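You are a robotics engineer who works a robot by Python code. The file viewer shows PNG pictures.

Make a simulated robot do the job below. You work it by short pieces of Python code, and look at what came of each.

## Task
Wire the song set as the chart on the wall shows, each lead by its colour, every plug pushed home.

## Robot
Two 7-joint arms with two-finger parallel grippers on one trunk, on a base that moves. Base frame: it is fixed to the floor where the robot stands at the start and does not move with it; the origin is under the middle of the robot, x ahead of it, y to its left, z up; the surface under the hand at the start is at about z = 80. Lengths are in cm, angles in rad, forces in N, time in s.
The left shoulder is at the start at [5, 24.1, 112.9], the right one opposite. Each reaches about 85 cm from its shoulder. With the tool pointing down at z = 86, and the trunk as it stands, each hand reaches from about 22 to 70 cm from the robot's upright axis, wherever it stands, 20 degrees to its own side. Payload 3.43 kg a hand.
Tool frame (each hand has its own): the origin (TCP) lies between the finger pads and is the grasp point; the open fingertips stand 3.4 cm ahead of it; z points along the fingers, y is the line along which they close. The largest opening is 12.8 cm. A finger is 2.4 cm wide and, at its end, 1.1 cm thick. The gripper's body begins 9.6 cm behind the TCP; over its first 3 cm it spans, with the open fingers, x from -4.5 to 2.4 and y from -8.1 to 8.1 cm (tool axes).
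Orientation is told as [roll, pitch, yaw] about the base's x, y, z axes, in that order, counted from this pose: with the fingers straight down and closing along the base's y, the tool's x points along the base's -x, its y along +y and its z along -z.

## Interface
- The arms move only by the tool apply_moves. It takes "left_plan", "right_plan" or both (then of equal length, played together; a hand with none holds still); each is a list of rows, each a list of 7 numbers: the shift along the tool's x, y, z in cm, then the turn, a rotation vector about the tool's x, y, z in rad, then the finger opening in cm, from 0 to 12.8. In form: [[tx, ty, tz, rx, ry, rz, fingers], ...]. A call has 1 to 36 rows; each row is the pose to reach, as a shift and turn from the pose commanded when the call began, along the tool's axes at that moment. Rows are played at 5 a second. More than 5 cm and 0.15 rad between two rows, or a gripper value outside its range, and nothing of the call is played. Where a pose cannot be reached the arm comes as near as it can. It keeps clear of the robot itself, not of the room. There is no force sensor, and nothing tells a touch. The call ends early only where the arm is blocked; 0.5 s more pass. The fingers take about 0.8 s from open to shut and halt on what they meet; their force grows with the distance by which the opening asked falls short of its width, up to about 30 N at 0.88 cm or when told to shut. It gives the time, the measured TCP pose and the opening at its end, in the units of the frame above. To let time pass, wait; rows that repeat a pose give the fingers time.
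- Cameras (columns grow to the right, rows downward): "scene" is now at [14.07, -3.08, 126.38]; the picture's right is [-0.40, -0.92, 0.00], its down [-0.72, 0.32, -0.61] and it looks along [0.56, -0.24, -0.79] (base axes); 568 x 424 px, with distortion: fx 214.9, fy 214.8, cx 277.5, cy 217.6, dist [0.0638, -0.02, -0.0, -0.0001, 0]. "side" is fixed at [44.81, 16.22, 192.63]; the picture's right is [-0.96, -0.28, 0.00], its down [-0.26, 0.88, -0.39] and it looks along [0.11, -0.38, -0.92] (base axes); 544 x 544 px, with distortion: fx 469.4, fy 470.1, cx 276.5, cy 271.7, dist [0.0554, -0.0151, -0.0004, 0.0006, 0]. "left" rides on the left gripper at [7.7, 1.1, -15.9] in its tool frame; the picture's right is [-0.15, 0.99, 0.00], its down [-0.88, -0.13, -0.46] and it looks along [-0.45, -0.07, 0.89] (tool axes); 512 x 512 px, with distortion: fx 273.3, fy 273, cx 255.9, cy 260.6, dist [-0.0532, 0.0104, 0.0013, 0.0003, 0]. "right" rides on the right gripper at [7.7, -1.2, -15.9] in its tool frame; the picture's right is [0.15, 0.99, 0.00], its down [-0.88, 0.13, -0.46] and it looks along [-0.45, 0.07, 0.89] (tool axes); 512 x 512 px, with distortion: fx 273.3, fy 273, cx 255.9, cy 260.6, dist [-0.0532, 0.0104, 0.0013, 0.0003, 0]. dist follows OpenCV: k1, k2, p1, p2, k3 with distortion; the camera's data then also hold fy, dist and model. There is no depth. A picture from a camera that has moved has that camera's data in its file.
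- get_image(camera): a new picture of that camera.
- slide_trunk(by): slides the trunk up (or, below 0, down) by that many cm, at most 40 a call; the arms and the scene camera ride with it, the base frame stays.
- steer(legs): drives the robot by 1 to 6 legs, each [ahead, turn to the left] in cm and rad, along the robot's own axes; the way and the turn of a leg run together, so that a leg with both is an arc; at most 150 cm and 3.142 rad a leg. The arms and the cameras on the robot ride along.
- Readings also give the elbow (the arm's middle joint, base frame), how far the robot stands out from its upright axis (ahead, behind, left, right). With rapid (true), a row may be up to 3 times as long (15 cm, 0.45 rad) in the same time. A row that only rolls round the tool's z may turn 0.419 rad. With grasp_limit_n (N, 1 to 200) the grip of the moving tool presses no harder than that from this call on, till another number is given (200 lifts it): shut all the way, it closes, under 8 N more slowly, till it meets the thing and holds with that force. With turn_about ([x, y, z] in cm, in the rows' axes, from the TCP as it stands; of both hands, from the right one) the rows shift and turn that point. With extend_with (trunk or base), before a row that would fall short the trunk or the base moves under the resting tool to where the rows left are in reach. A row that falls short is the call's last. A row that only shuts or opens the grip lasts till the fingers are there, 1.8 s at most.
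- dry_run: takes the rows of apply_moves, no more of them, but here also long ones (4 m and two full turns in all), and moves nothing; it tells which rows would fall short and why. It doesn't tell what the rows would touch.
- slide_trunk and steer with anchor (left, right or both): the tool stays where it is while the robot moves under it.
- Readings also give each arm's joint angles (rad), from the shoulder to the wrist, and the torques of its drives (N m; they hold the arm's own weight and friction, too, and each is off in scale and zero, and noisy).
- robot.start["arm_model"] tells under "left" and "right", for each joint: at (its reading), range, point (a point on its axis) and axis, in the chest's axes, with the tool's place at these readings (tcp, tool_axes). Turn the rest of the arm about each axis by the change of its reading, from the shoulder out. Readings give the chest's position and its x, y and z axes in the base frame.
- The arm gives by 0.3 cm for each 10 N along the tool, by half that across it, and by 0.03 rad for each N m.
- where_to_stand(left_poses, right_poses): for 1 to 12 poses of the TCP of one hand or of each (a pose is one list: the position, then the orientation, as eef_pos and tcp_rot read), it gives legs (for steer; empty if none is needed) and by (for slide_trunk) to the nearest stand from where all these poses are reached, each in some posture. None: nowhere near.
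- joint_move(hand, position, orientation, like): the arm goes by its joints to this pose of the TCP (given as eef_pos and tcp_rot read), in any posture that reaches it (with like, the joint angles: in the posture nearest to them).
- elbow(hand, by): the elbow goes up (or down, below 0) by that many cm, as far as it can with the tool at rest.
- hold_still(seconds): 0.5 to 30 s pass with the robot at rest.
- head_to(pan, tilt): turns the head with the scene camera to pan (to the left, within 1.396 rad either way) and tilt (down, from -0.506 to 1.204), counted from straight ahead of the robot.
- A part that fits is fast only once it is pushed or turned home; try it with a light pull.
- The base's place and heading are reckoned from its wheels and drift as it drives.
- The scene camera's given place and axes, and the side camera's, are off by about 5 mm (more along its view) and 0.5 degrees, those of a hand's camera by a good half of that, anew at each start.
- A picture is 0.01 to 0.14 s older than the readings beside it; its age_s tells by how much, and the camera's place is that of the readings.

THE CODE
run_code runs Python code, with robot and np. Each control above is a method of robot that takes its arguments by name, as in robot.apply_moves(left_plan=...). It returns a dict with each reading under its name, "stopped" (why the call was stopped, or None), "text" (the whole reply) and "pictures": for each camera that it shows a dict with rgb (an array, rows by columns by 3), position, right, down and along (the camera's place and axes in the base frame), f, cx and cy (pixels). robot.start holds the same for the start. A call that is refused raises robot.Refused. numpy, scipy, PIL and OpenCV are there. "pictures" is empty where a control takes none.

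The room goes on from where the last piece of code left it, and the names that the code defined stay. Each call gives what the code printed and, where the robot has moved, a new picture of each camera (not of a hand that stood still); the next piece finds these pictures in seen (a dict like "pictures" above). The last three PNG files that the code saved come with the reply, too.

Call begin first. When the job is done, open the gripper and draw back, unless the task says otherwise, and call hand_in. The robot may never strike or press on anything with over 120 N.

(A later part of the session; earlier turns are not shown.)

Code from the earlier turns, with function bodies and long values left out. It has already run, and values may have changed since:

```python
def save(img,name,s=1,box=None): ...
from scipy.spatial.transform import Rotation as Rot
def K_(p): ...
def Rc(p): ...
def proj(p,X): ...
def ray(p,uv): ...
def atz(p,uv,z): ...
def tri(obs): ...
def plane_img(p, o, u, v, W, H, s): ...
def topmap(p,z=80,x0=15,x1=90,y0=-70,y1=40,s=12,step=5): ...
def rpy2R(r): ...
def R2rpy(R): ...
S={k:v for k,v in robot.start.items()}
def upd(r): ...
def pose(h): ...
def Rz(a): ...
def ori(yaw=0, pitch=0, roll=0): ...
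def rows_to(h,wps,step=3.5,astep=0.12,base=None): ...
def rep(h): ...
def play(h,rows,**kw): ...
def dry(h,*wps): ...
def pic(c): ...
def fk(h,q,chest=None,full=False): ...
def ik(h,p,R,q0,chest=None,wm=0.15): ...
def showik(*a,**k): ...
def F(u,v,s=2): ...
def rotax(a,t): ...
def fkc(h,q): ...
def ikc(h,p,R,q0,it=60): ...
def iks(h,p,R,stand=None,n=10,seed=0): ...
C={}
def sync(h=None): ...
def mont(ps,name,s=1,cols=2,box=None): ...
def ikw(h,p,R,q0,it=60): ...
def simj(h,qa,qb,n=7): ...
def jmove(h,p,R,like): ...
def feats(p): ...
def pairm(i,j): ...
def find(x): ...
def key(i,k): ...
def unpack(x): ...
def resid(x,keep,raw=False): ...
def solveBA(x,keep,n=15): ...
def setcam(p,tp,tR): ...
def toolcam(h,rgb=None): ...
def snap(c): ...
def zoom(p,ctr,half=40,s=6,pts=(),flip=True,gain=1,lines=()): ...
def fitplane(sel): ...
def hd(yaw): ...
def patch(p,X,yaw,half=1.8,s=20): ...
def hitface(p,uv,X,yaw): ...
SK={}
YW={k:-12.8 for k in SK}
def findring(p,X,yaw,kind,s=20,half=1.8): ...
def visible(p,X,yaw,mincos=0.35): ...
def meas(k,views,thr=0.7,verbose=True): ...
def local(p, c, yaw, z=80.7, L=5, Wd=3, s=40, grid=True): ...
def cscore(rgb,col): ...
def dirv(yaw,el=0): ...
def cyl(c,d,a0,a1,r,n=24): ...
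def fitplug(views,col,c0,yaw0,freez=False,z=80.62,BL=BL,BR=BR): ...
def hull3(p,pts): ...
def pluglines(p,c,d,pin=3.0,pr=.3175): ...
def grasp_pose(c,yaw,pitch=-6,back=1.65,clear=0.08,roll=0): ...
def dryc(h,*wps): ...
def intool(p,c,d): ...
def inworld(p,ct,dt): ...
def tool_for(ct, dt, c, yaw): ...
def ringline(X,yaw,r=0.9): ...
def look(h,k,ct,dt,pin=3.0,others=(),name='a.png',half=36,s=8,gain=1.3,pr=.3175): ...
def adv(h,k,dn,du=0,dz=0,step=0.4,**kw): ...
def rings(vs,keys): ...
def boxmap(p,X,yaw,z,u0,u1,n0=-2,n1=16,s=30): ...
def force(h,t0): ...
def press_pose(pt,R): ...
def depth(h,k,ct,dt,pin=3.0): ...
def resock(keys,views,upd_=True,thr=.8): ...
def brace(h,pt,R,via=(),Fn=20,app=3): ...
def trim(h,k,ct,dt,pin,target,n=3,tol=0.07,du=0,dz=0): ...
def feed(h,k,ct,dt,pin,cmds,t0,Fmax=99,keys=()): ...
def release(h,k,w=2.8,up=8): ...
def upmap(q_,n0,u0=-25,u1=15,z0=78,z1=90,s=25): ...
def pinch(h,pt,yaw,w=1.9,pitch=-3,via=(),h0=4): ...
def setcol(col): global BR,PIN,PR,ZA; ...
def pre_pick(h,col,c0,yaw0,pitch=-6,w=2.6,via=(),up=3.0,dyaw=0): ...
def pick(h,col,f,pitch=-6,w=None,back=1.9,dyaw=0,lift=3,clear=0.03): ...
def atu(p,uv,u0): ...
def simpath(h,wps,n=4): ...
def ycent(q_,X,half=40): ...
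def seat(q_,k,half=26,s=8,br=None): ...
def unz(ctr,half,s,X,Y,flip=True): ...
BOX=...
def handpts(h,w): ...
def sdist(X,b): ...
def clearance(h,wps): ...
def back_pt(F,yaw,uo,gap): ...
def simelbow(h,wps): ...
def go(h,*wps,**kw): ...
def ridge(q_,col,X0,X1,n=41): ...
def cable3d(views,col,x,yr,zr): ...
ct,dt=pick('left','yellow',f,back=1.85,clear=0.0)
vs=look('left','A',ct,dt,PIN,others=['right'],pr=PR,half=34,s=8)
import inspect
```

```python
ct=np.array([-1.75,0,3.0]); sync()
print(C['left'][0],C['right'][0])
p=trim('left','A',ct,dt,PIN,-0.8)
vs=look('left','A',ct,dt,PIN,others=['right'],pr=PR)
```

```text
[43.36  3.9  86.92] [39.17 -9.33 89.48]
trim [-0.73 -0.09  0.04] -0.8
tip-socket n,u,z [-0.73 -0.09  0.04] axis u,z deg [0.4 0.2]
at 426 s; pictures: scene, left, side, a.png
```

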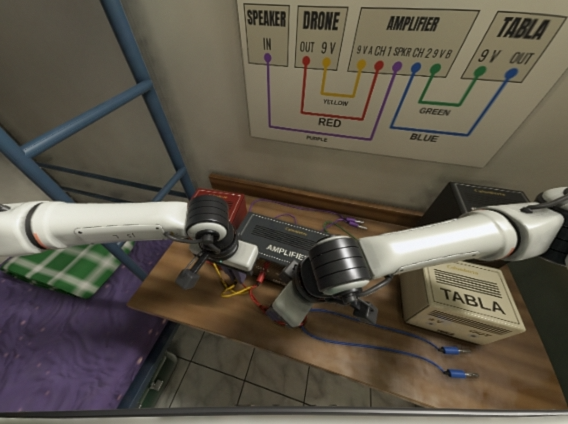

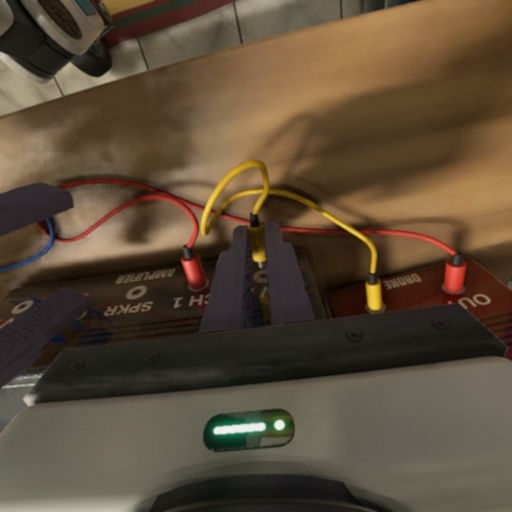

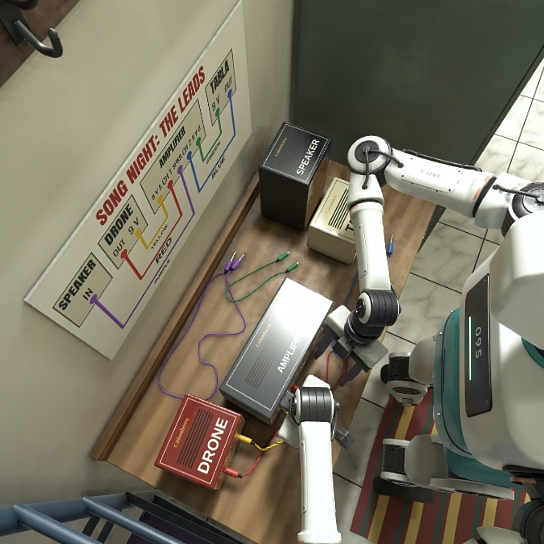

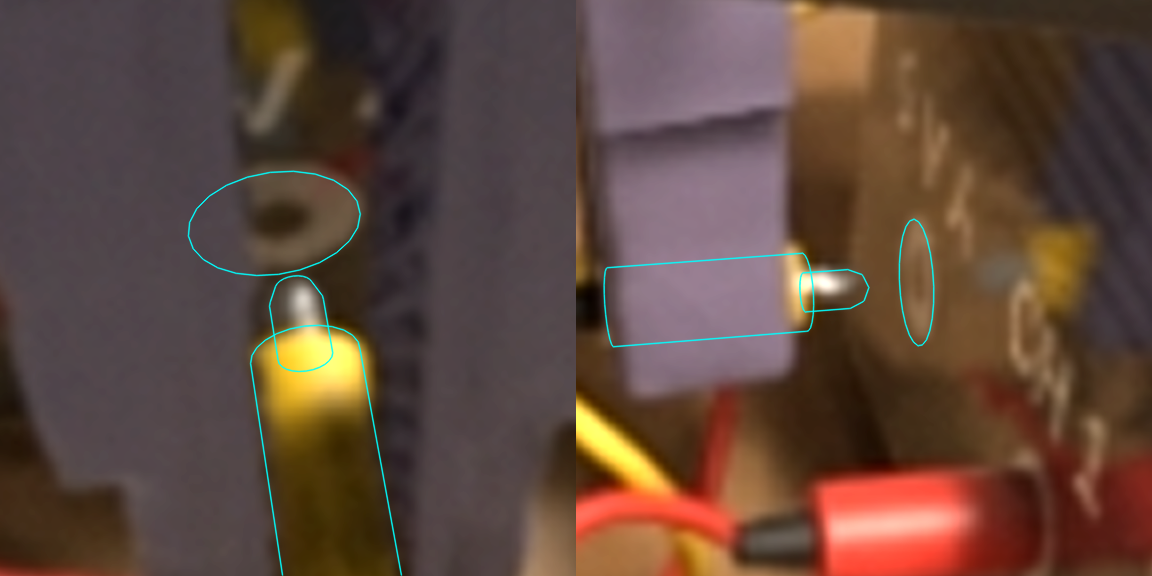

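```python
ct=np.array([-1.70,0,2.94]); n_,u_=hd(-13.3)
p0,R0=C['right'][0].copy(),C['right'][1].copy()
Rb=ori(-13,-5,22); pt=np.r_[(SK['SPKR']+9*n_+0*u_)[:2],91.55]
print(press_pose(pt,Rb))
via=[(p0+[-1,-3,3],R0,None),(p0+[-1,-6,12],ori(40,-10,10),0)]
print(dryc('right',*via,(press_pose(pt,Rb)+[0,0,3],Rb,0)))
```

```text
[ 53.3886 -12.0414  95.0428]
right hand would fall short: row 4, 5 (row 4: joint 7 at its end (1 is at the shoulder); short by 2.1 cm and 0.175 rad; another posture of the arm reaches the last pose; with extend_with the robot looks for a place from which the rows are in reach)
at 426 s; pictures: scene, side
```

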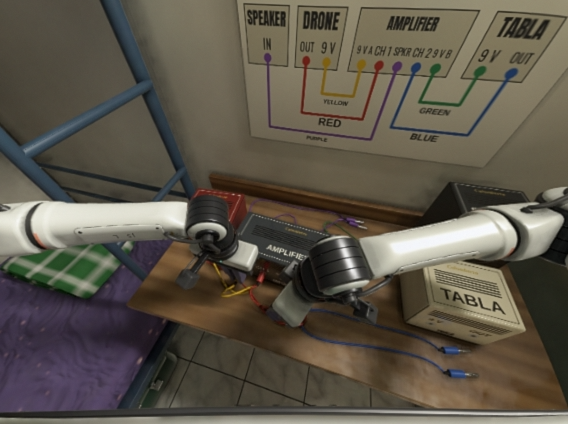

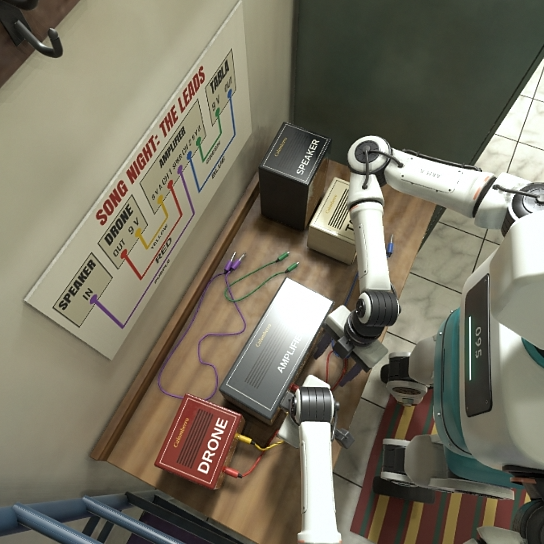

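```python
for via in ([(p0+[0,-1,4],R0,None),(p0+[2,-3,10],ori(35,-15,0),0),(np.array([48,-13,100]),ori(0,-8,10),0)],
            [(p0+[0,0,5],ori(50,-18),None),(p0+[2,-3,11],ori(20,-12,0),0)]):
    print(dryc('right',*via,(press_pose(pt,Rb)+[0,0,3],Rb,0)))
```

```text
every row is in reach
every row is in reach
at 426 s; pictures: scene, side
```

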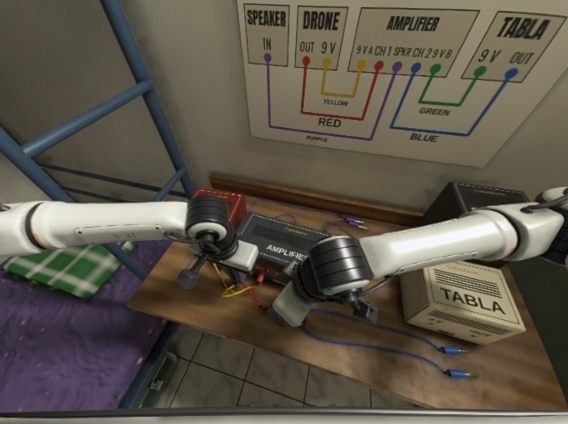

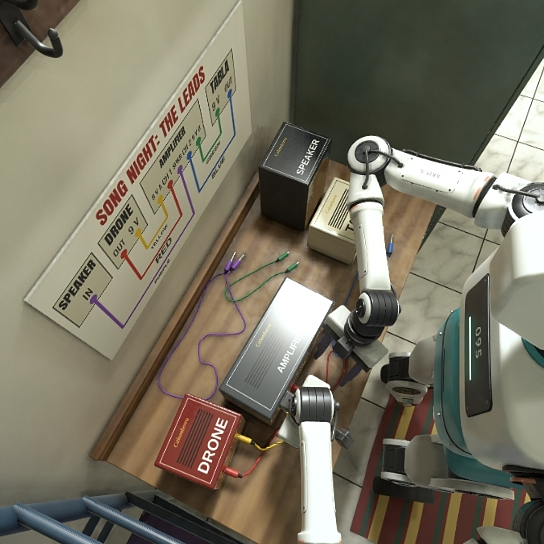

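```python
via=[(p0+[0,-1,4],R0,None),(p0+[2,-3,10],ori(35,-15,0),0),(np.array([48,-13,100]),ori(0,-8,10),0)]
BRC=brace('right',pt,Rb,via=via,Fn=24)
p=trim('left','A',ct,dt,PIN,-0.4)
vs=look('left','A',ct,dt,PIN,pr=PR)
```

```text
CLEARANCE right {'amp': 0.5}
Traceback (most recent call last):
  File "code52", line 4, in brace
    r=go(h,*via,(pb+[0,0,app],R,0))
  File "code98", line 4, in go
    def go(h,*wps,**kw): kw.setdefault('emin',8.8);return _go3(h,*wps,**kw)
                                                          ~~~~^^^^^^^^^^^^^
  File "code88", line 17, in go
    r=_go2(h,*wps,**kw)
  File "code80", line 34, in go
    if cl: print('CLEARANCE',h,cl);raise RuntimeError('clearance')
                                   ^^^^^^^^^^^^^^^^^^^^^^^^^^^^^^^
RuntimeError: clearance
at 426 s; pictures: none, as the robot has not moved
```

```python
via=[(p0+[-0.3,-1,5],ori(52,-18),None),(p0+[0.5,-3,11],ori(30,-15,0),0),(np.array([47,-13,101]),ori(0,-8,10),0)]
BRC=brace('right',pt,Rb,via=via,Fn=24)
p=trim('left','A',ct,dt,PIN,-0.4)
vs=look('left','A',ct,dt,PIN,pr=PR)
```

```text
right pos [ 53.26 -12.23  98.02] rpy [  9.63 -39.25  41.2 ] w 0.0 q [ 1.77  0.78 -2.03  2.15 -2.13  0.65 -2.14] elb [39.51, -52.67, 126.21] t 430.8
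brace cmd dz -1.6 at [-0.29 -0.22 -0.16] F [  3.2   7.6 -25.2]
trim [-0.06  0.65  0.37] -0.4
tip-socket n,u,z [-0.06  0.65  0.37] axis u,z deg [28.1  9. ]
at 440 s; pictures: scene, right, left, side, a.png
```

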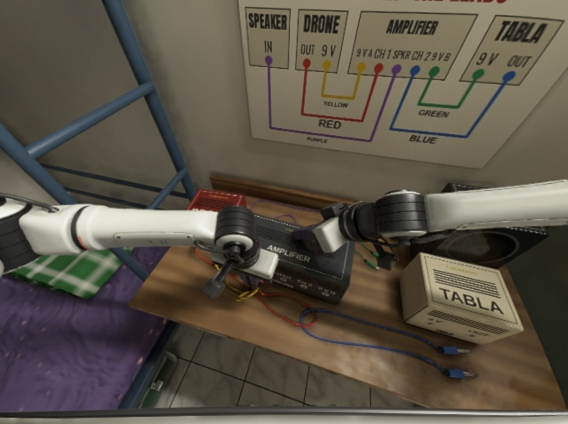

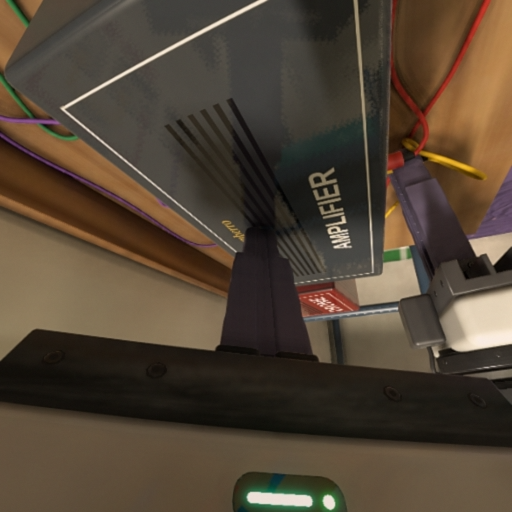

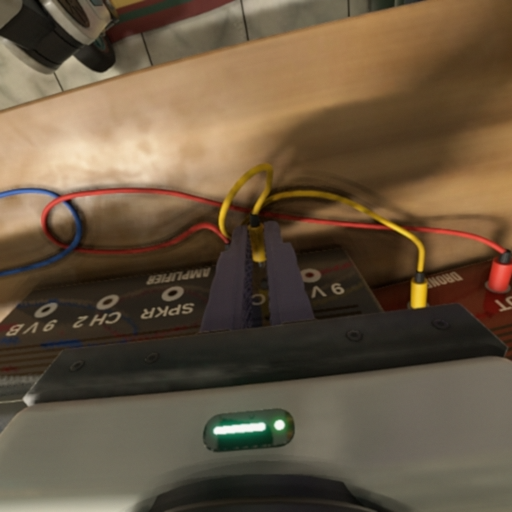

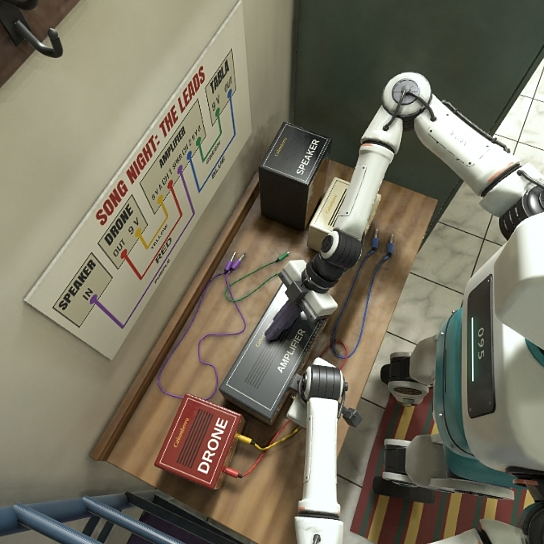

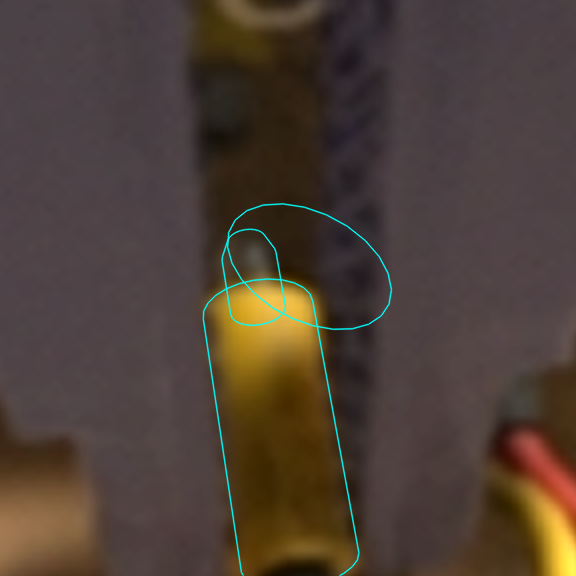

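```python
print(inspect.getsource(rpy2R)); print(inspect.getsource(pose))
import re
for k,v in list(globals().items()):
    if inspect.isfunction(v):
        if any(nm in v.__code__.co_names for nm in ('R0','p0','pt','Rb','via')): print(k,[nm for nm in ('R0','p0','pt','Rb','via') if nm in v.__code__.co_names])
gl=set()
for k,v in list(globals().items()):
    if inspect.isfunction(v) and v.__globals__ is globals():
        gl|={nm for nm in v.__code__.co_names if nm in globals() and not inspect.isfunction(globals()[nm]) and not inspect.ismodule(globals()[nm])}
print(sorted(gl))
print(S['left_eef_pos'],np.degrees(S['left_tcp_rot']),S['left_gripper_width'],C['left'][0])
```

```text
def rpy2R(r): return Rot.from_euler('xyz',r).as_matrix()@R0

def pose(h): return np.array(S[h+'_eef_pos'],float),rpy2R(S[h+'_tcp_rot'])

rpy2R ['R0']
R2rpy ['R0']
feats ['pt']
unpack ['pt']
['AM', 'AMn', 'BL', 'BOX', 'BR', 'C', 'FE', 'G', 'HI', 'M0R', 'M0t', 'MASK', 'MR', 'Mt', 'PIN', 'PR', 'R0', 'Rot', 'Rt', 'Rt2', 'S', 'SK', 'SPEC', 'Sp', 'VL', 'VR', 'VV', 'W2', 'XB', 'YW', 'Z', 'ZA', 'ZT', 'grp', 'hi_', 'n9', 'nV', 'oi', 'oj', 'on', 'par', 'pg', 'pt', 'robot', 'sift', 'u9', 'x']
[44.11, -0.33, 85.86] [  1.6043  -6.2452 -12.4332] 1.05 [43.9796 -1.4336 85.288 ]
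at 440 s; pictures: none, as the robot has not moved
```

```python
R0=np.diag([-1.,1,-1])
for h in('left','right'): print(h,C[h][0],pose(h)[0],np.degrees(Rot.from_matrix(C[h][1].T@pose(h)[1]).as_rotvec()))
r=go('left',(np.array([44.1,0.6,86.3]),None),(np.array([43.6,3.8,86.9]),None),step=1.0,check=False)
pl=snap('left');pr_=snap('right')
save(np.hstack([seat(pl,'CH1',half=36),seat(pr_,'CH1',half=36)]),'a.png')
resock(['A','SPKR','CH2','B'],[pl],upd_=False)
```

```text
left [43.9796 -1.4336 85.288 ] [44.11 -0.33 85.86] [-1.5512 -0.1633 -0.5722]
right [ 53.3886 -12.0414  93.4428] [ 53.09 -12.23  94.88] [ 0.2089 -1.4394 -0.7172]
left pos [43.71  3.79 86.85] rpy [ -0.11  -6.07 -13.06] w 1.08 q [ 1.28  0.63 -1.65  2.02 -1.99  1.4  -2.06] elb [31.62, 32.14, 114.54] t 442.5
   left CH2 dn,du [ 0.01 -0.02] 0.94
   left B dn,du [ 0.03 -0.04] 0.94
at 443 s; pictures: scene, left, side, a.png
```

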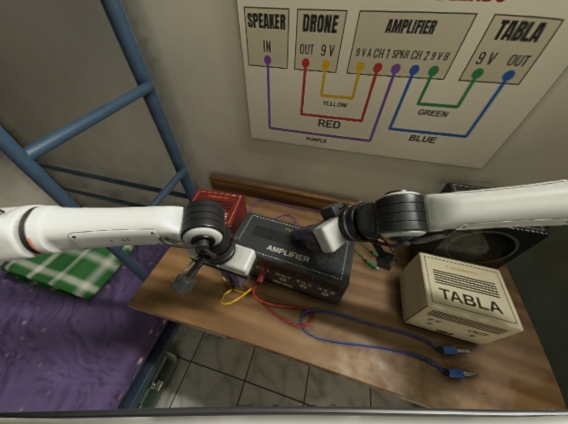

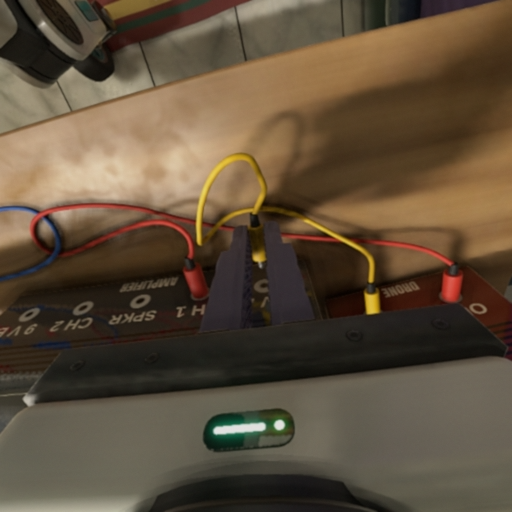

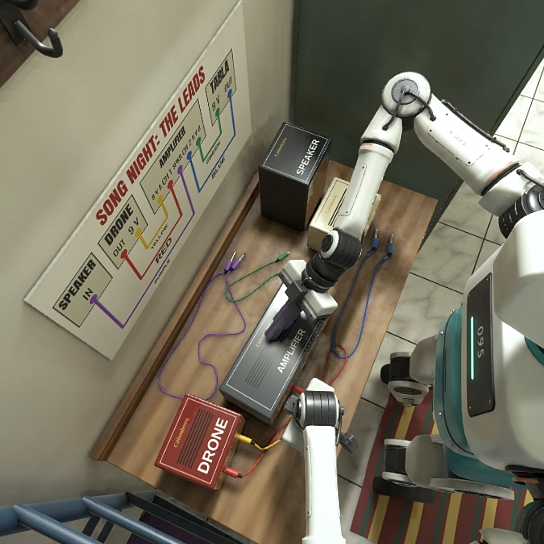

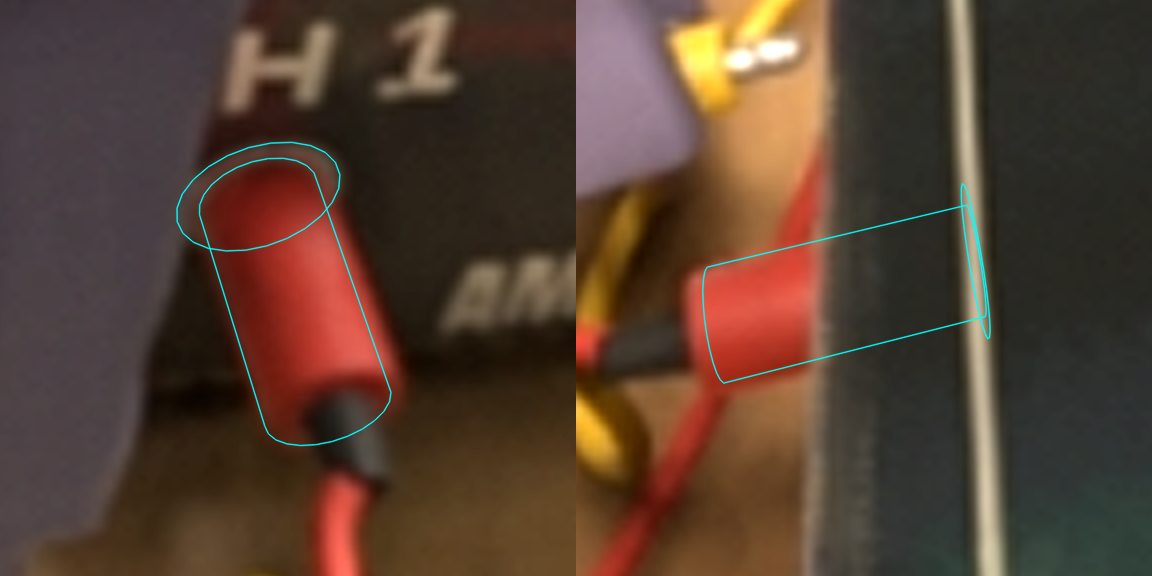

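```python
def rpy2R(r): return Rot.from_euler('xyz',r).as_matrix()@np.diag([-1.,1,-1])
p=trim('left','A',ct,dt,PIN,-0.45)
vs=look('left','A',ct,dt,PIN,others=['right'],pr=PR)
```

```text
trim [-0.45  0.03  0.01] -0.45
tip-socket n,u,z [-0.45  0.03  0.01] axis u,z deg [0.2 0.1]
at 445 s; pictures: scene, left, side, a.png
```

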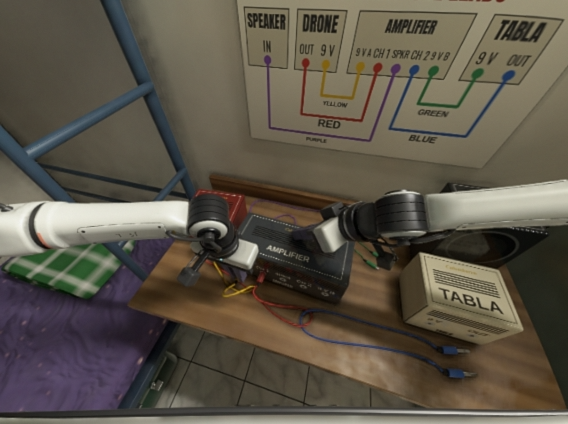

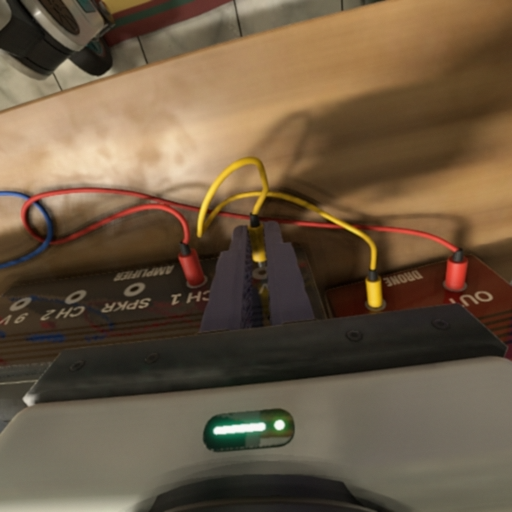

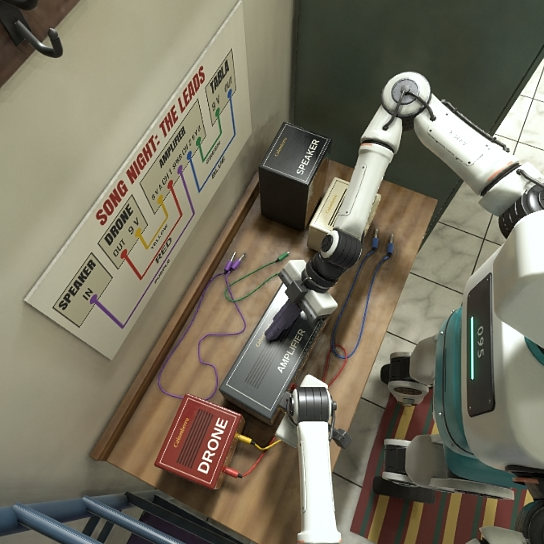

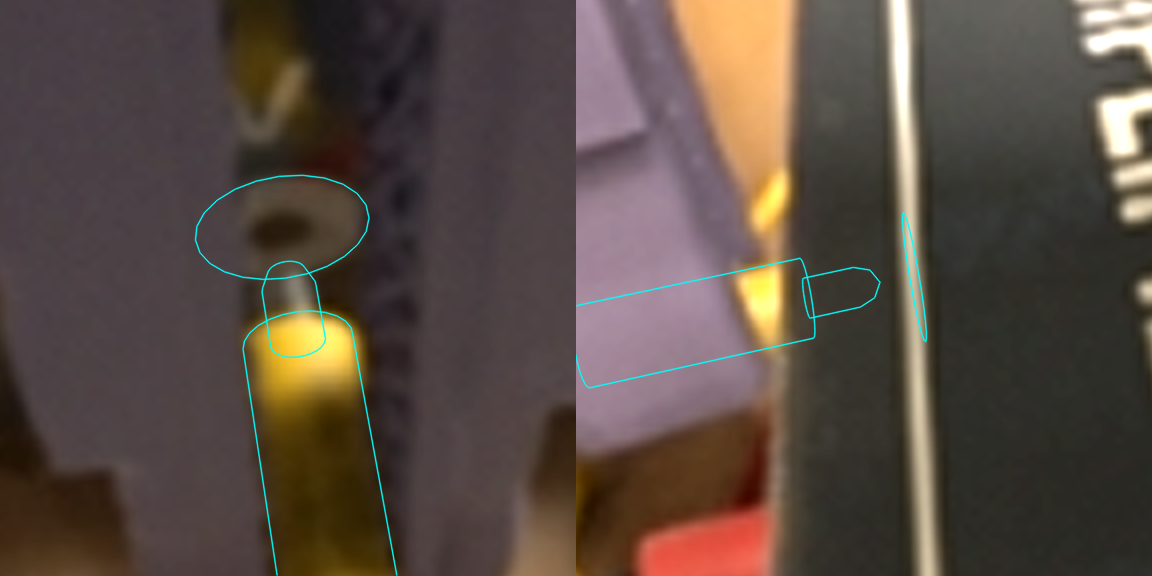

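```python
adv('left','A',0,0.05,0)
tq0=np.array(S['left_joint torques'])
feed('left','A',ct,dt,PIN,[0.15,0.5,0.9],tq0,Fmax=13,keys=['SPKR','CH2'])
vs=look('left','A',ct,dt,PIN,pr=PR)
```

```text
cmd 0.15 at [ 0.09 -0.07  0.11] Fn 2.2 Fu 0.4 Fz -3.4 box [-0.07]
cmd 0.50 at [ 0.39 -0.03  0.09] Fn 4.1 Fu 0.7 Fz -3.6 box [0.01]
cmd 0.90 at [0.7  0.   0.06] Fn 5.9 Fu -0.1 Fz -3.6 box [-0.08]
tip-socket n,u,z [0.7  0.   0.06] axis u,z deg [ 0.  -0.2]
at 448 s; pictures: scene, left, side, a.png
```

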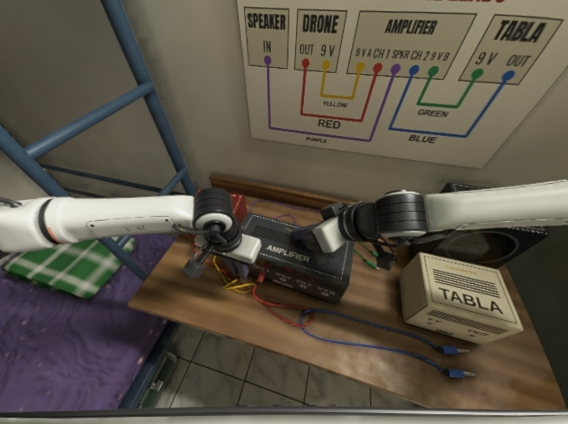

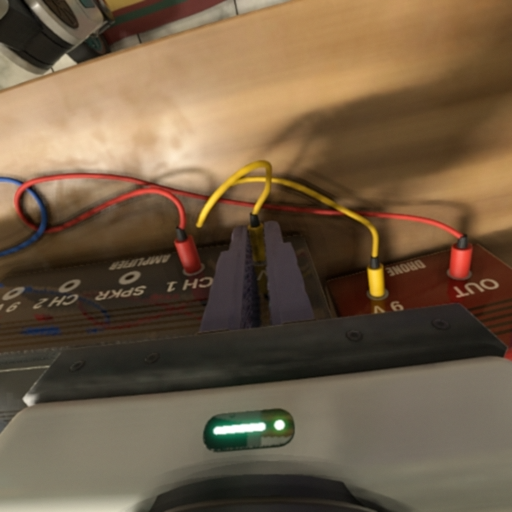

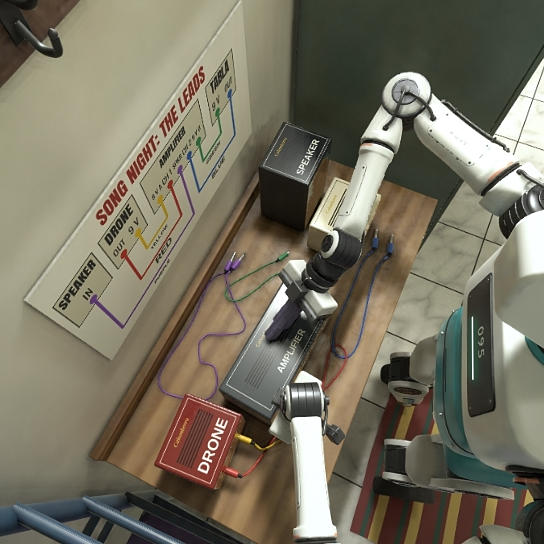

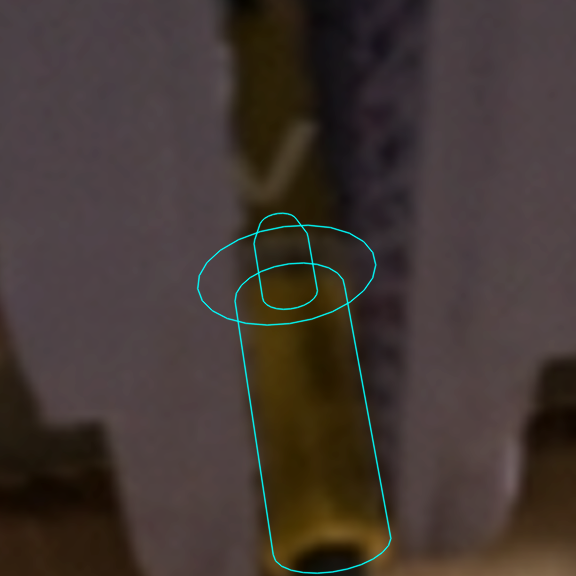

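```python
feed('left','A',ct,dt,PIN,[1.25,1.55,1.85,2.1],tq0,Fmax=17.5,keys=['SPKR','CH2'])
v1=look('left','A',ct,dt,PIN,pr=PR,name='a.png')
feed('left','A',ct,dt,PIN,[1.3,0.7,1.0],tq0,Fmax=20,keys=['SPKR','CH2'])
vs=look('left','A',ct,dt,PIN,pr=PR,name='b.png')
```

```text
cmd 1.25 at [ 0.94 -0.1   0.05] Fn 7.6 Fu 0.1 Fz -3.9 box [-0.08]
cmd 1.55 at [ 0.92 -0.09  0.06] Fn 12.8 Fu -1.1 Fz -5.2 box [-0.06]
cmd 1.85 at [ 0.98 -0.06  0.02] Fn 16.8 Fu -0.2 Fz -5.8 box [-0.04]
cmd 2.10 at [ 1.04 -0.04 -0.01] Fn 20.9 Fu -0.9 Fz -6.7 box [0.02]
tip-socket n,u,z [ 1.04 -0.04 -0.01] axis u,z deg [-0.  -1.7]
cmd 1.30 at [ 1.02 -0.08  0.09] Fn 8.9 Fu 0.8 Fz -3.8 box [0.06]
cmd 0.70 at [ 0.99 -0.06  0.01] Fn -1.9 Fu 0.7 Fz 1.1 box [-0.03]
cmd 1.00 at [ 0.99 -0.05  0.02] Fn 2.0 Fu 2.3 Fz -0.9 box [-0.06]
tip-socket n,u,z [ 0.99 -0.05  0.02] axis u,z deg [-0.1 -0. ]
at 452 s; pictures: scene, side, a.png, b.png
```

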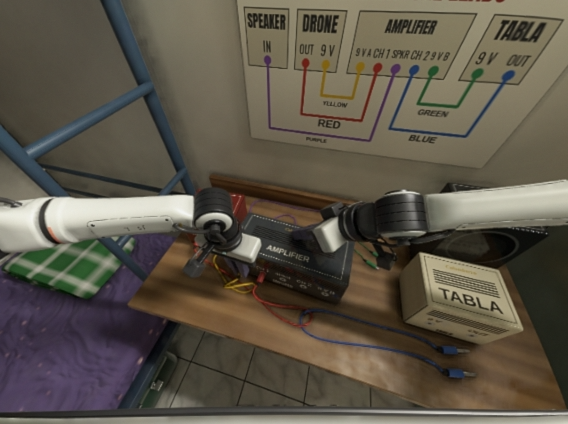

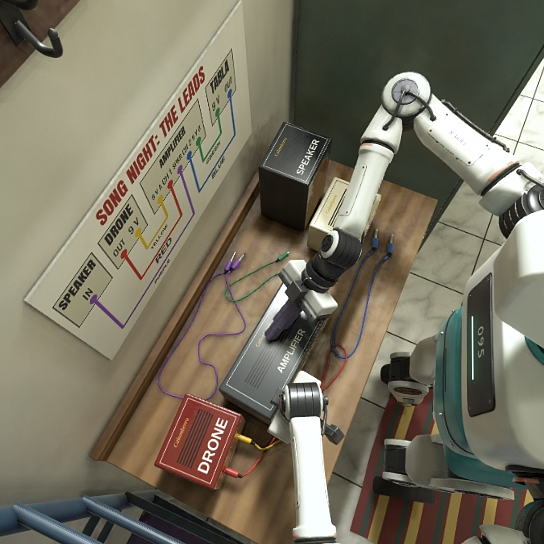

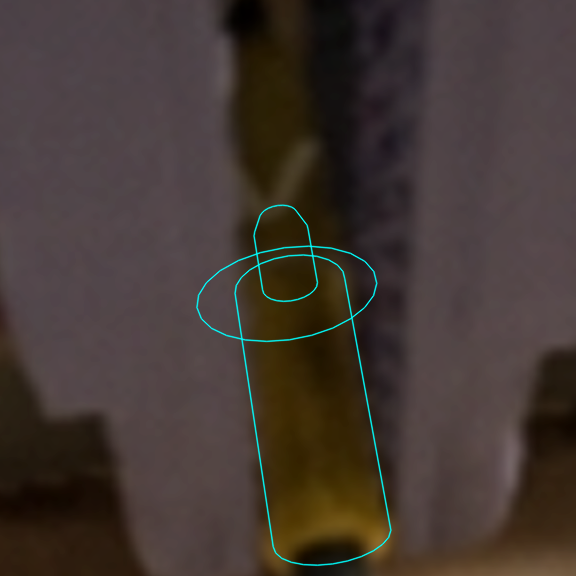

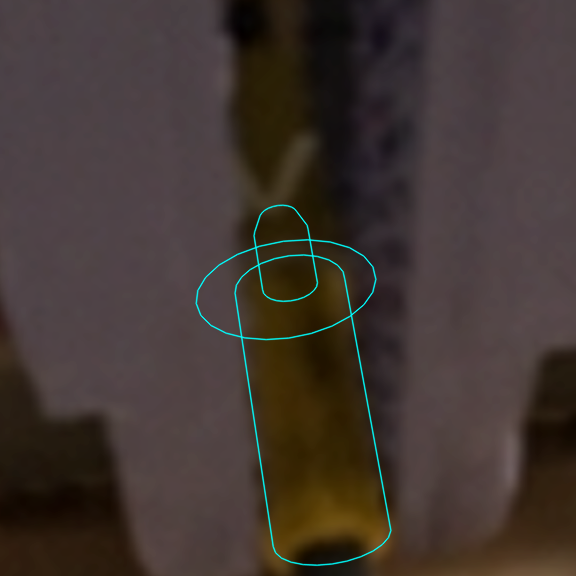

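```python
release('left','A',w=3.0,up=8)
pl=snap('left')
go('right',(BRC[0]+[0,0,4],None),step=1.5,check=False,quiet=True)
pr_=snap('right')
save(np.hstack([seat(pl,'A',half=30,br=.55),seat(pr_,'A',half=30,br=.55)]),'a.png')
resock(['SPKR','CH2','B'],[pl],upd_=False)
```

```text
left CH2 dn,du [ 0.02 -0.06] 0.92
   left B dn,du [ 0.03 -0.05] 0.9
at 456 s; pictures: scene, right, left, side, a.png
```

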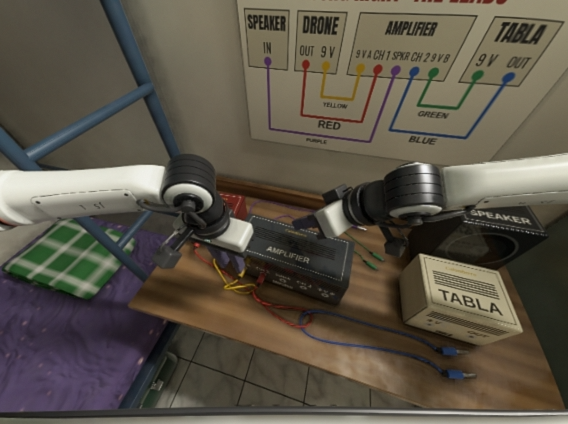

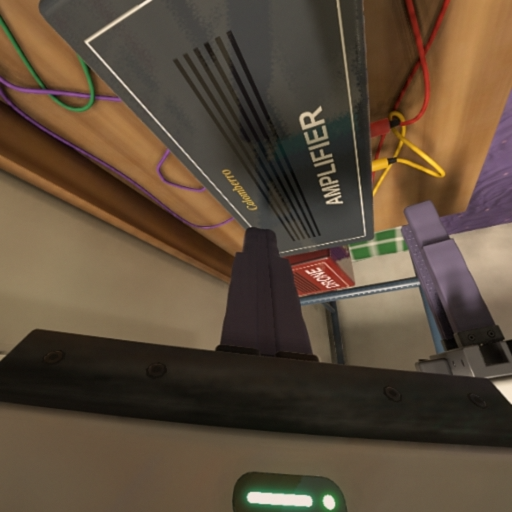

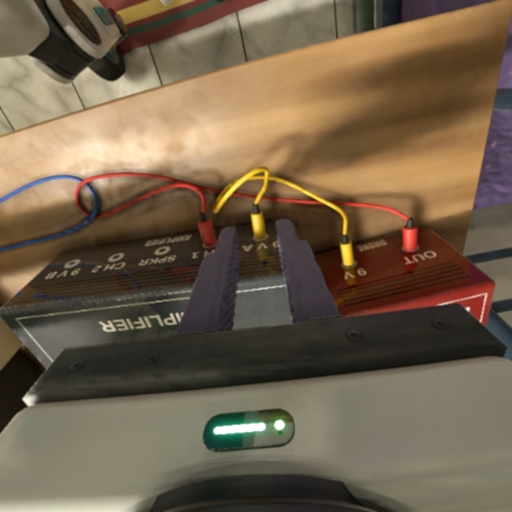

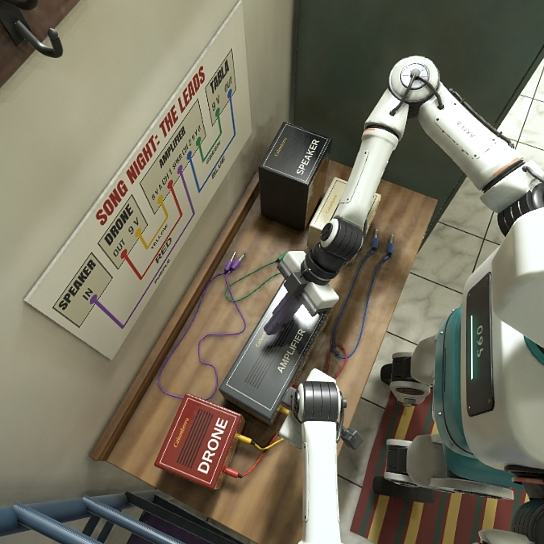

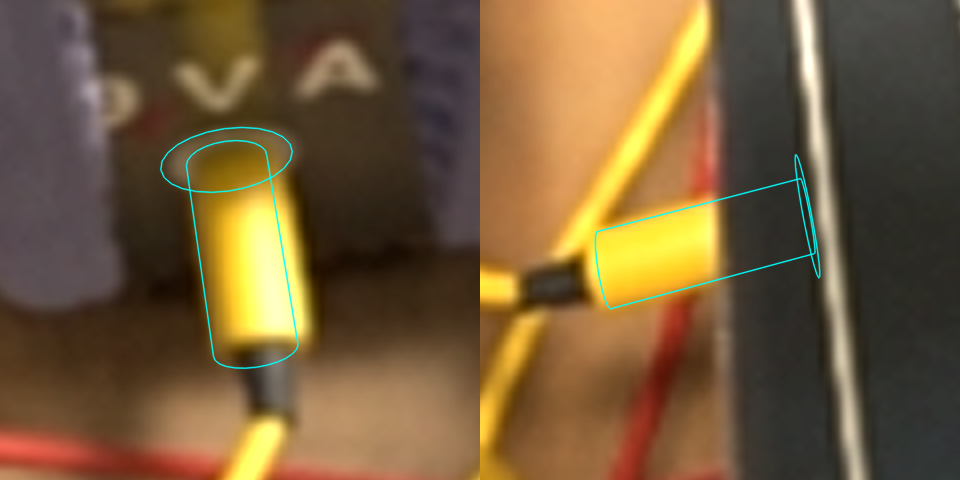

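```python
print({k:v for k,v in S.items() if k not in('text','pictures')})
go('right',(np.array([52,-18,104]),ori(10,-15,5),3),(np.array([57,-27,103]),ori(-30,-8,0),3))
pr_=snap('right')
save(topmap(pr_,80.5,40,82,-55,0,s=20),'a.png')
```

```text
{'stopped': None, 'clock': 456.1, 'left_eef_pos': [44.19, 3.69, 94.64], 'left_tcp_rot': [-0.006, -0.102, -0.233], 'left_gripper_width': 2.96, 'left_joint angles': [1.405, 0.646, -1.545, 2.072, -1.812, 1.517, -2.063], 'left_joint torques': [10.73, -0.48, 5.59, 2.5, 0.02, -0.09, -0.09], 'left_elbow': [32.4, 32.75, 118.48], 'right_eef_pos': [53.1, -12.02, 99.27], 'right_tcp_rot': [0.164, -0.685, 0.72], 'right_gripper_width': 0.0, 'right_joint angles': [1.791, 0.78, -2.018, 2.152, -2.105, 0.663, -2.15], 'right_joint torques': [11.2, -0.92, 6.41, -0.65, -0.38, -0.5, -0.02], 'right_elbow': [39.6, -52.72, 127.0], 'trunk travel left (down, up)': [-39.4, 0.7], 'robot x, y, heading': [6.87, -11.7, 0.116], 'stands out': [49.0, 28.0, 46.9, 51.5], 'chest position': [6.64, -11.75, 122.71], 'chest axes': [[0.9931, 0.1176, -0.0002], [-0.1176, 0.9931, 0.0], [0.0002, 0.0, 1.0]], 'head pan, tilt': [0.0, 0.848], 'arm_model': {'left': {'at': [1.88845, 0.34191, -1.21946, 1.7106, 1.95966, -1.95931, 1.50273], 'range': [[-1.15192, 2.96706], [-0.40143, 2.56563], [-2.56563, 2.56563], [0.03491, 2.51327], [-2.86234, 2.86234], [-2.00713, 2.00713], [-3.00197, 3.00197]], 'point': [[5.0, 17.67, 0.0], [5.0, 24.11, 0.0], [13.32, 27.23, 2.74], [33.13, 32.74, 9.97], [35.58, 24.3, 14.32], [36.9, 5.47, 22.08], [36.9, 5.47, 16.58]], 'axis': [[0.0, -1.0, 0.0], [-0.3124, 0.0, 0.95], [-0.895, -0.3352, -0.2943], [0.4028, -0.3242, -0.8559], [-0.065, 0.9227, -0.38], [-0.9975, -0.0702, 0.0], [0.0, 0.0013, 1.0]], 'slides': [False, False, False, False, False, False, False], 'tcp':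 [36.9, 5.44, -1.52], 'tool_axes': [[-1.0, -0.0022, 0.0], [-0.0022, 1.0, -0.0013], [0.0, -0.0013, -1.0]]}, 'right': {'at': [-0.16214, 2.31239, 0.59306, 1.62124, -0.795, 1.81183, -2.70055], 'range': [[-1.15192, 2.96706], [-0.40143, 2.56563], [-2.56563, 2.56563], [0.03491, 2.51327], [-2.86234, 2.86234], [-2.00713, 2.00713], [-3.00197, 3.00197]], 'point': [[5.0, -17.68, 0.0], [5.0, -24.12, 0.0], [6.01, -30.97, 6.2], [10.15, -46.22, 21.21], [18.89, -43.68, 24.86], [36.8, -35.23, 29.74], [36.8, -35.22, 24.24]], 'axis': [[0.0, -1.0, 0.0], [-0.9869, 0.0, 0.1614], [0.1091, -0.7374, 0.6666], [-0.4529, 0.5601, 0.6937], [0.8782, 0.4143, 0.2389], [-0.4267, 0.9044, 0.0006], [-0.0001, 0.0007, -1.0]], 'slides': [False, False, False, False, False, False, False], 'tcp': [36.8, -35.21, 6.14], 'tool_axes': [[-1.0, 0.0001, 0.0001], [0.0001, 1.0, 0.0007], [-0.0001, 0.0007, -1.0]]}}, "right joints allow a turn about the tool's z of": [6.283, -1.571], 'taken': '', "left joints allow a turn about the tool's z of": [0.873, -5.236], 'right hand out of reach, approached as far as the arm can': 'row 1', 'stopped in row 5 (left hand)': 'the arm was blocked; the commanded pose is now the measured one'}
right pos [ 56.8  -27.23 102.97] rpy [  0.34  -8.19 -30.08] w 2.98 q [ 2.    0.71 -2.01  1.81 -1.44  1.36 -1.47] elb [39.2, -51.37, 132.3] t 459.2
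at 459 s; pictures: scene, right, side, a.png
```

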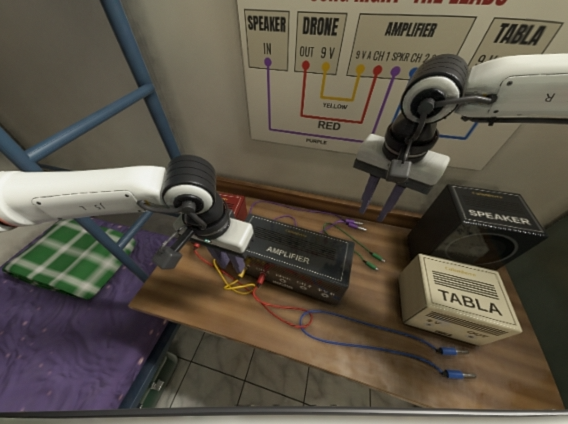

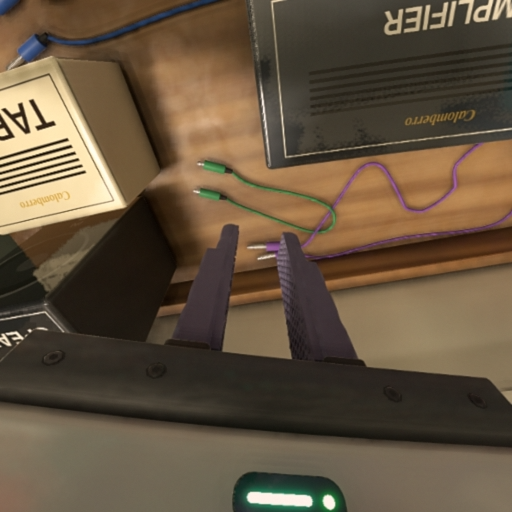

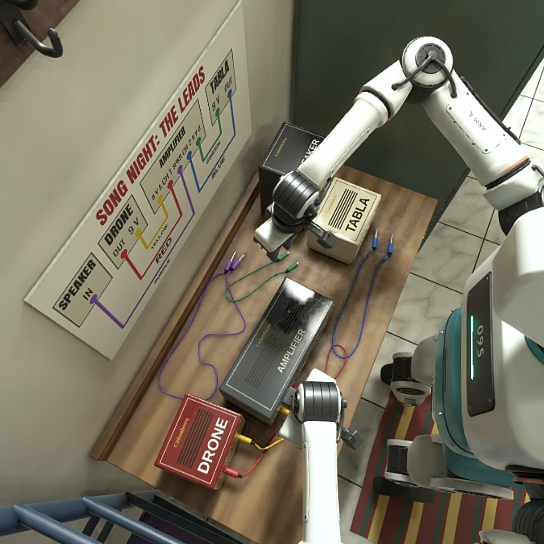

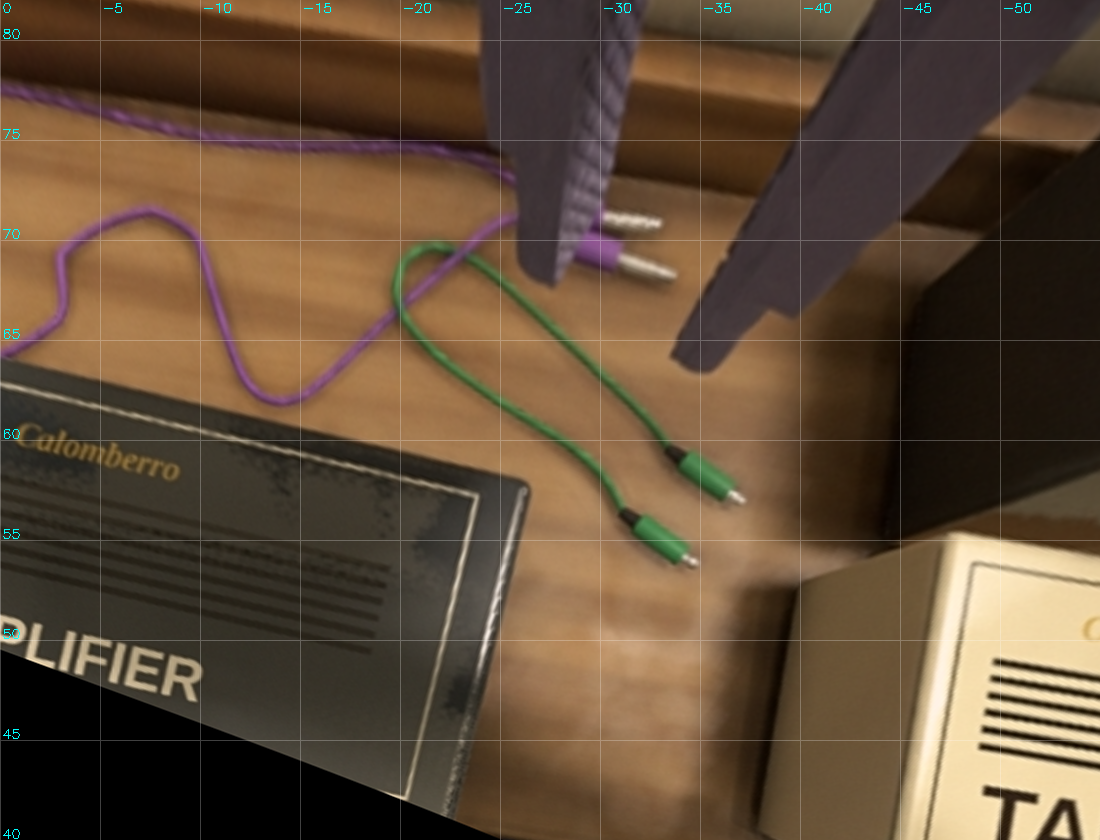

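```python
go('left',(np.array([43,2.5,99]),None),(np.array([44,-1,101]),None),quiet=True)
go('right',(np.array([46,-27,103]),ori(-20,-6,0),3),quiet=True)
r=upd(robot.steer(legs=[[-4,0],[0,-0.33]]));sync();print(r['stopped'],S['robot x, y, heading'],S['stands out'])
rep('left');rep('right')
pr_=snap('right');pl=snap('left')
save(topmap(pr_,80.5,22,50,-60,0,s=18),'a.png');save(topmap(pl,80.5,25,50,-40,10,s=22),'b.png')
```

```text
None [2.23, -12.25, -0.215] [42.5, 28.0, 42.6, 53.2]
left pos [ 41.64 -14.63 101.19] rpy [ -0.4   -6.07 -32.6 ] w 2.96 q [ 1.52  0.48 -1.45  2.02 -1.66  1.63 -1.96] elb [42.86, 16.49, 121.51] t 464.7
right pos [ 34.39 -39.72 102.88] rpy [  0.29  -6.02 -39.02] w 2.98 q [ 2.09  0.86 -2.02  2.23 -1.43  1.36 -1.39] elb [16.11, -62.45, 132.16] t 464.7
at 465 s; pictures: scene, right, left, side, a.png, b.png
```

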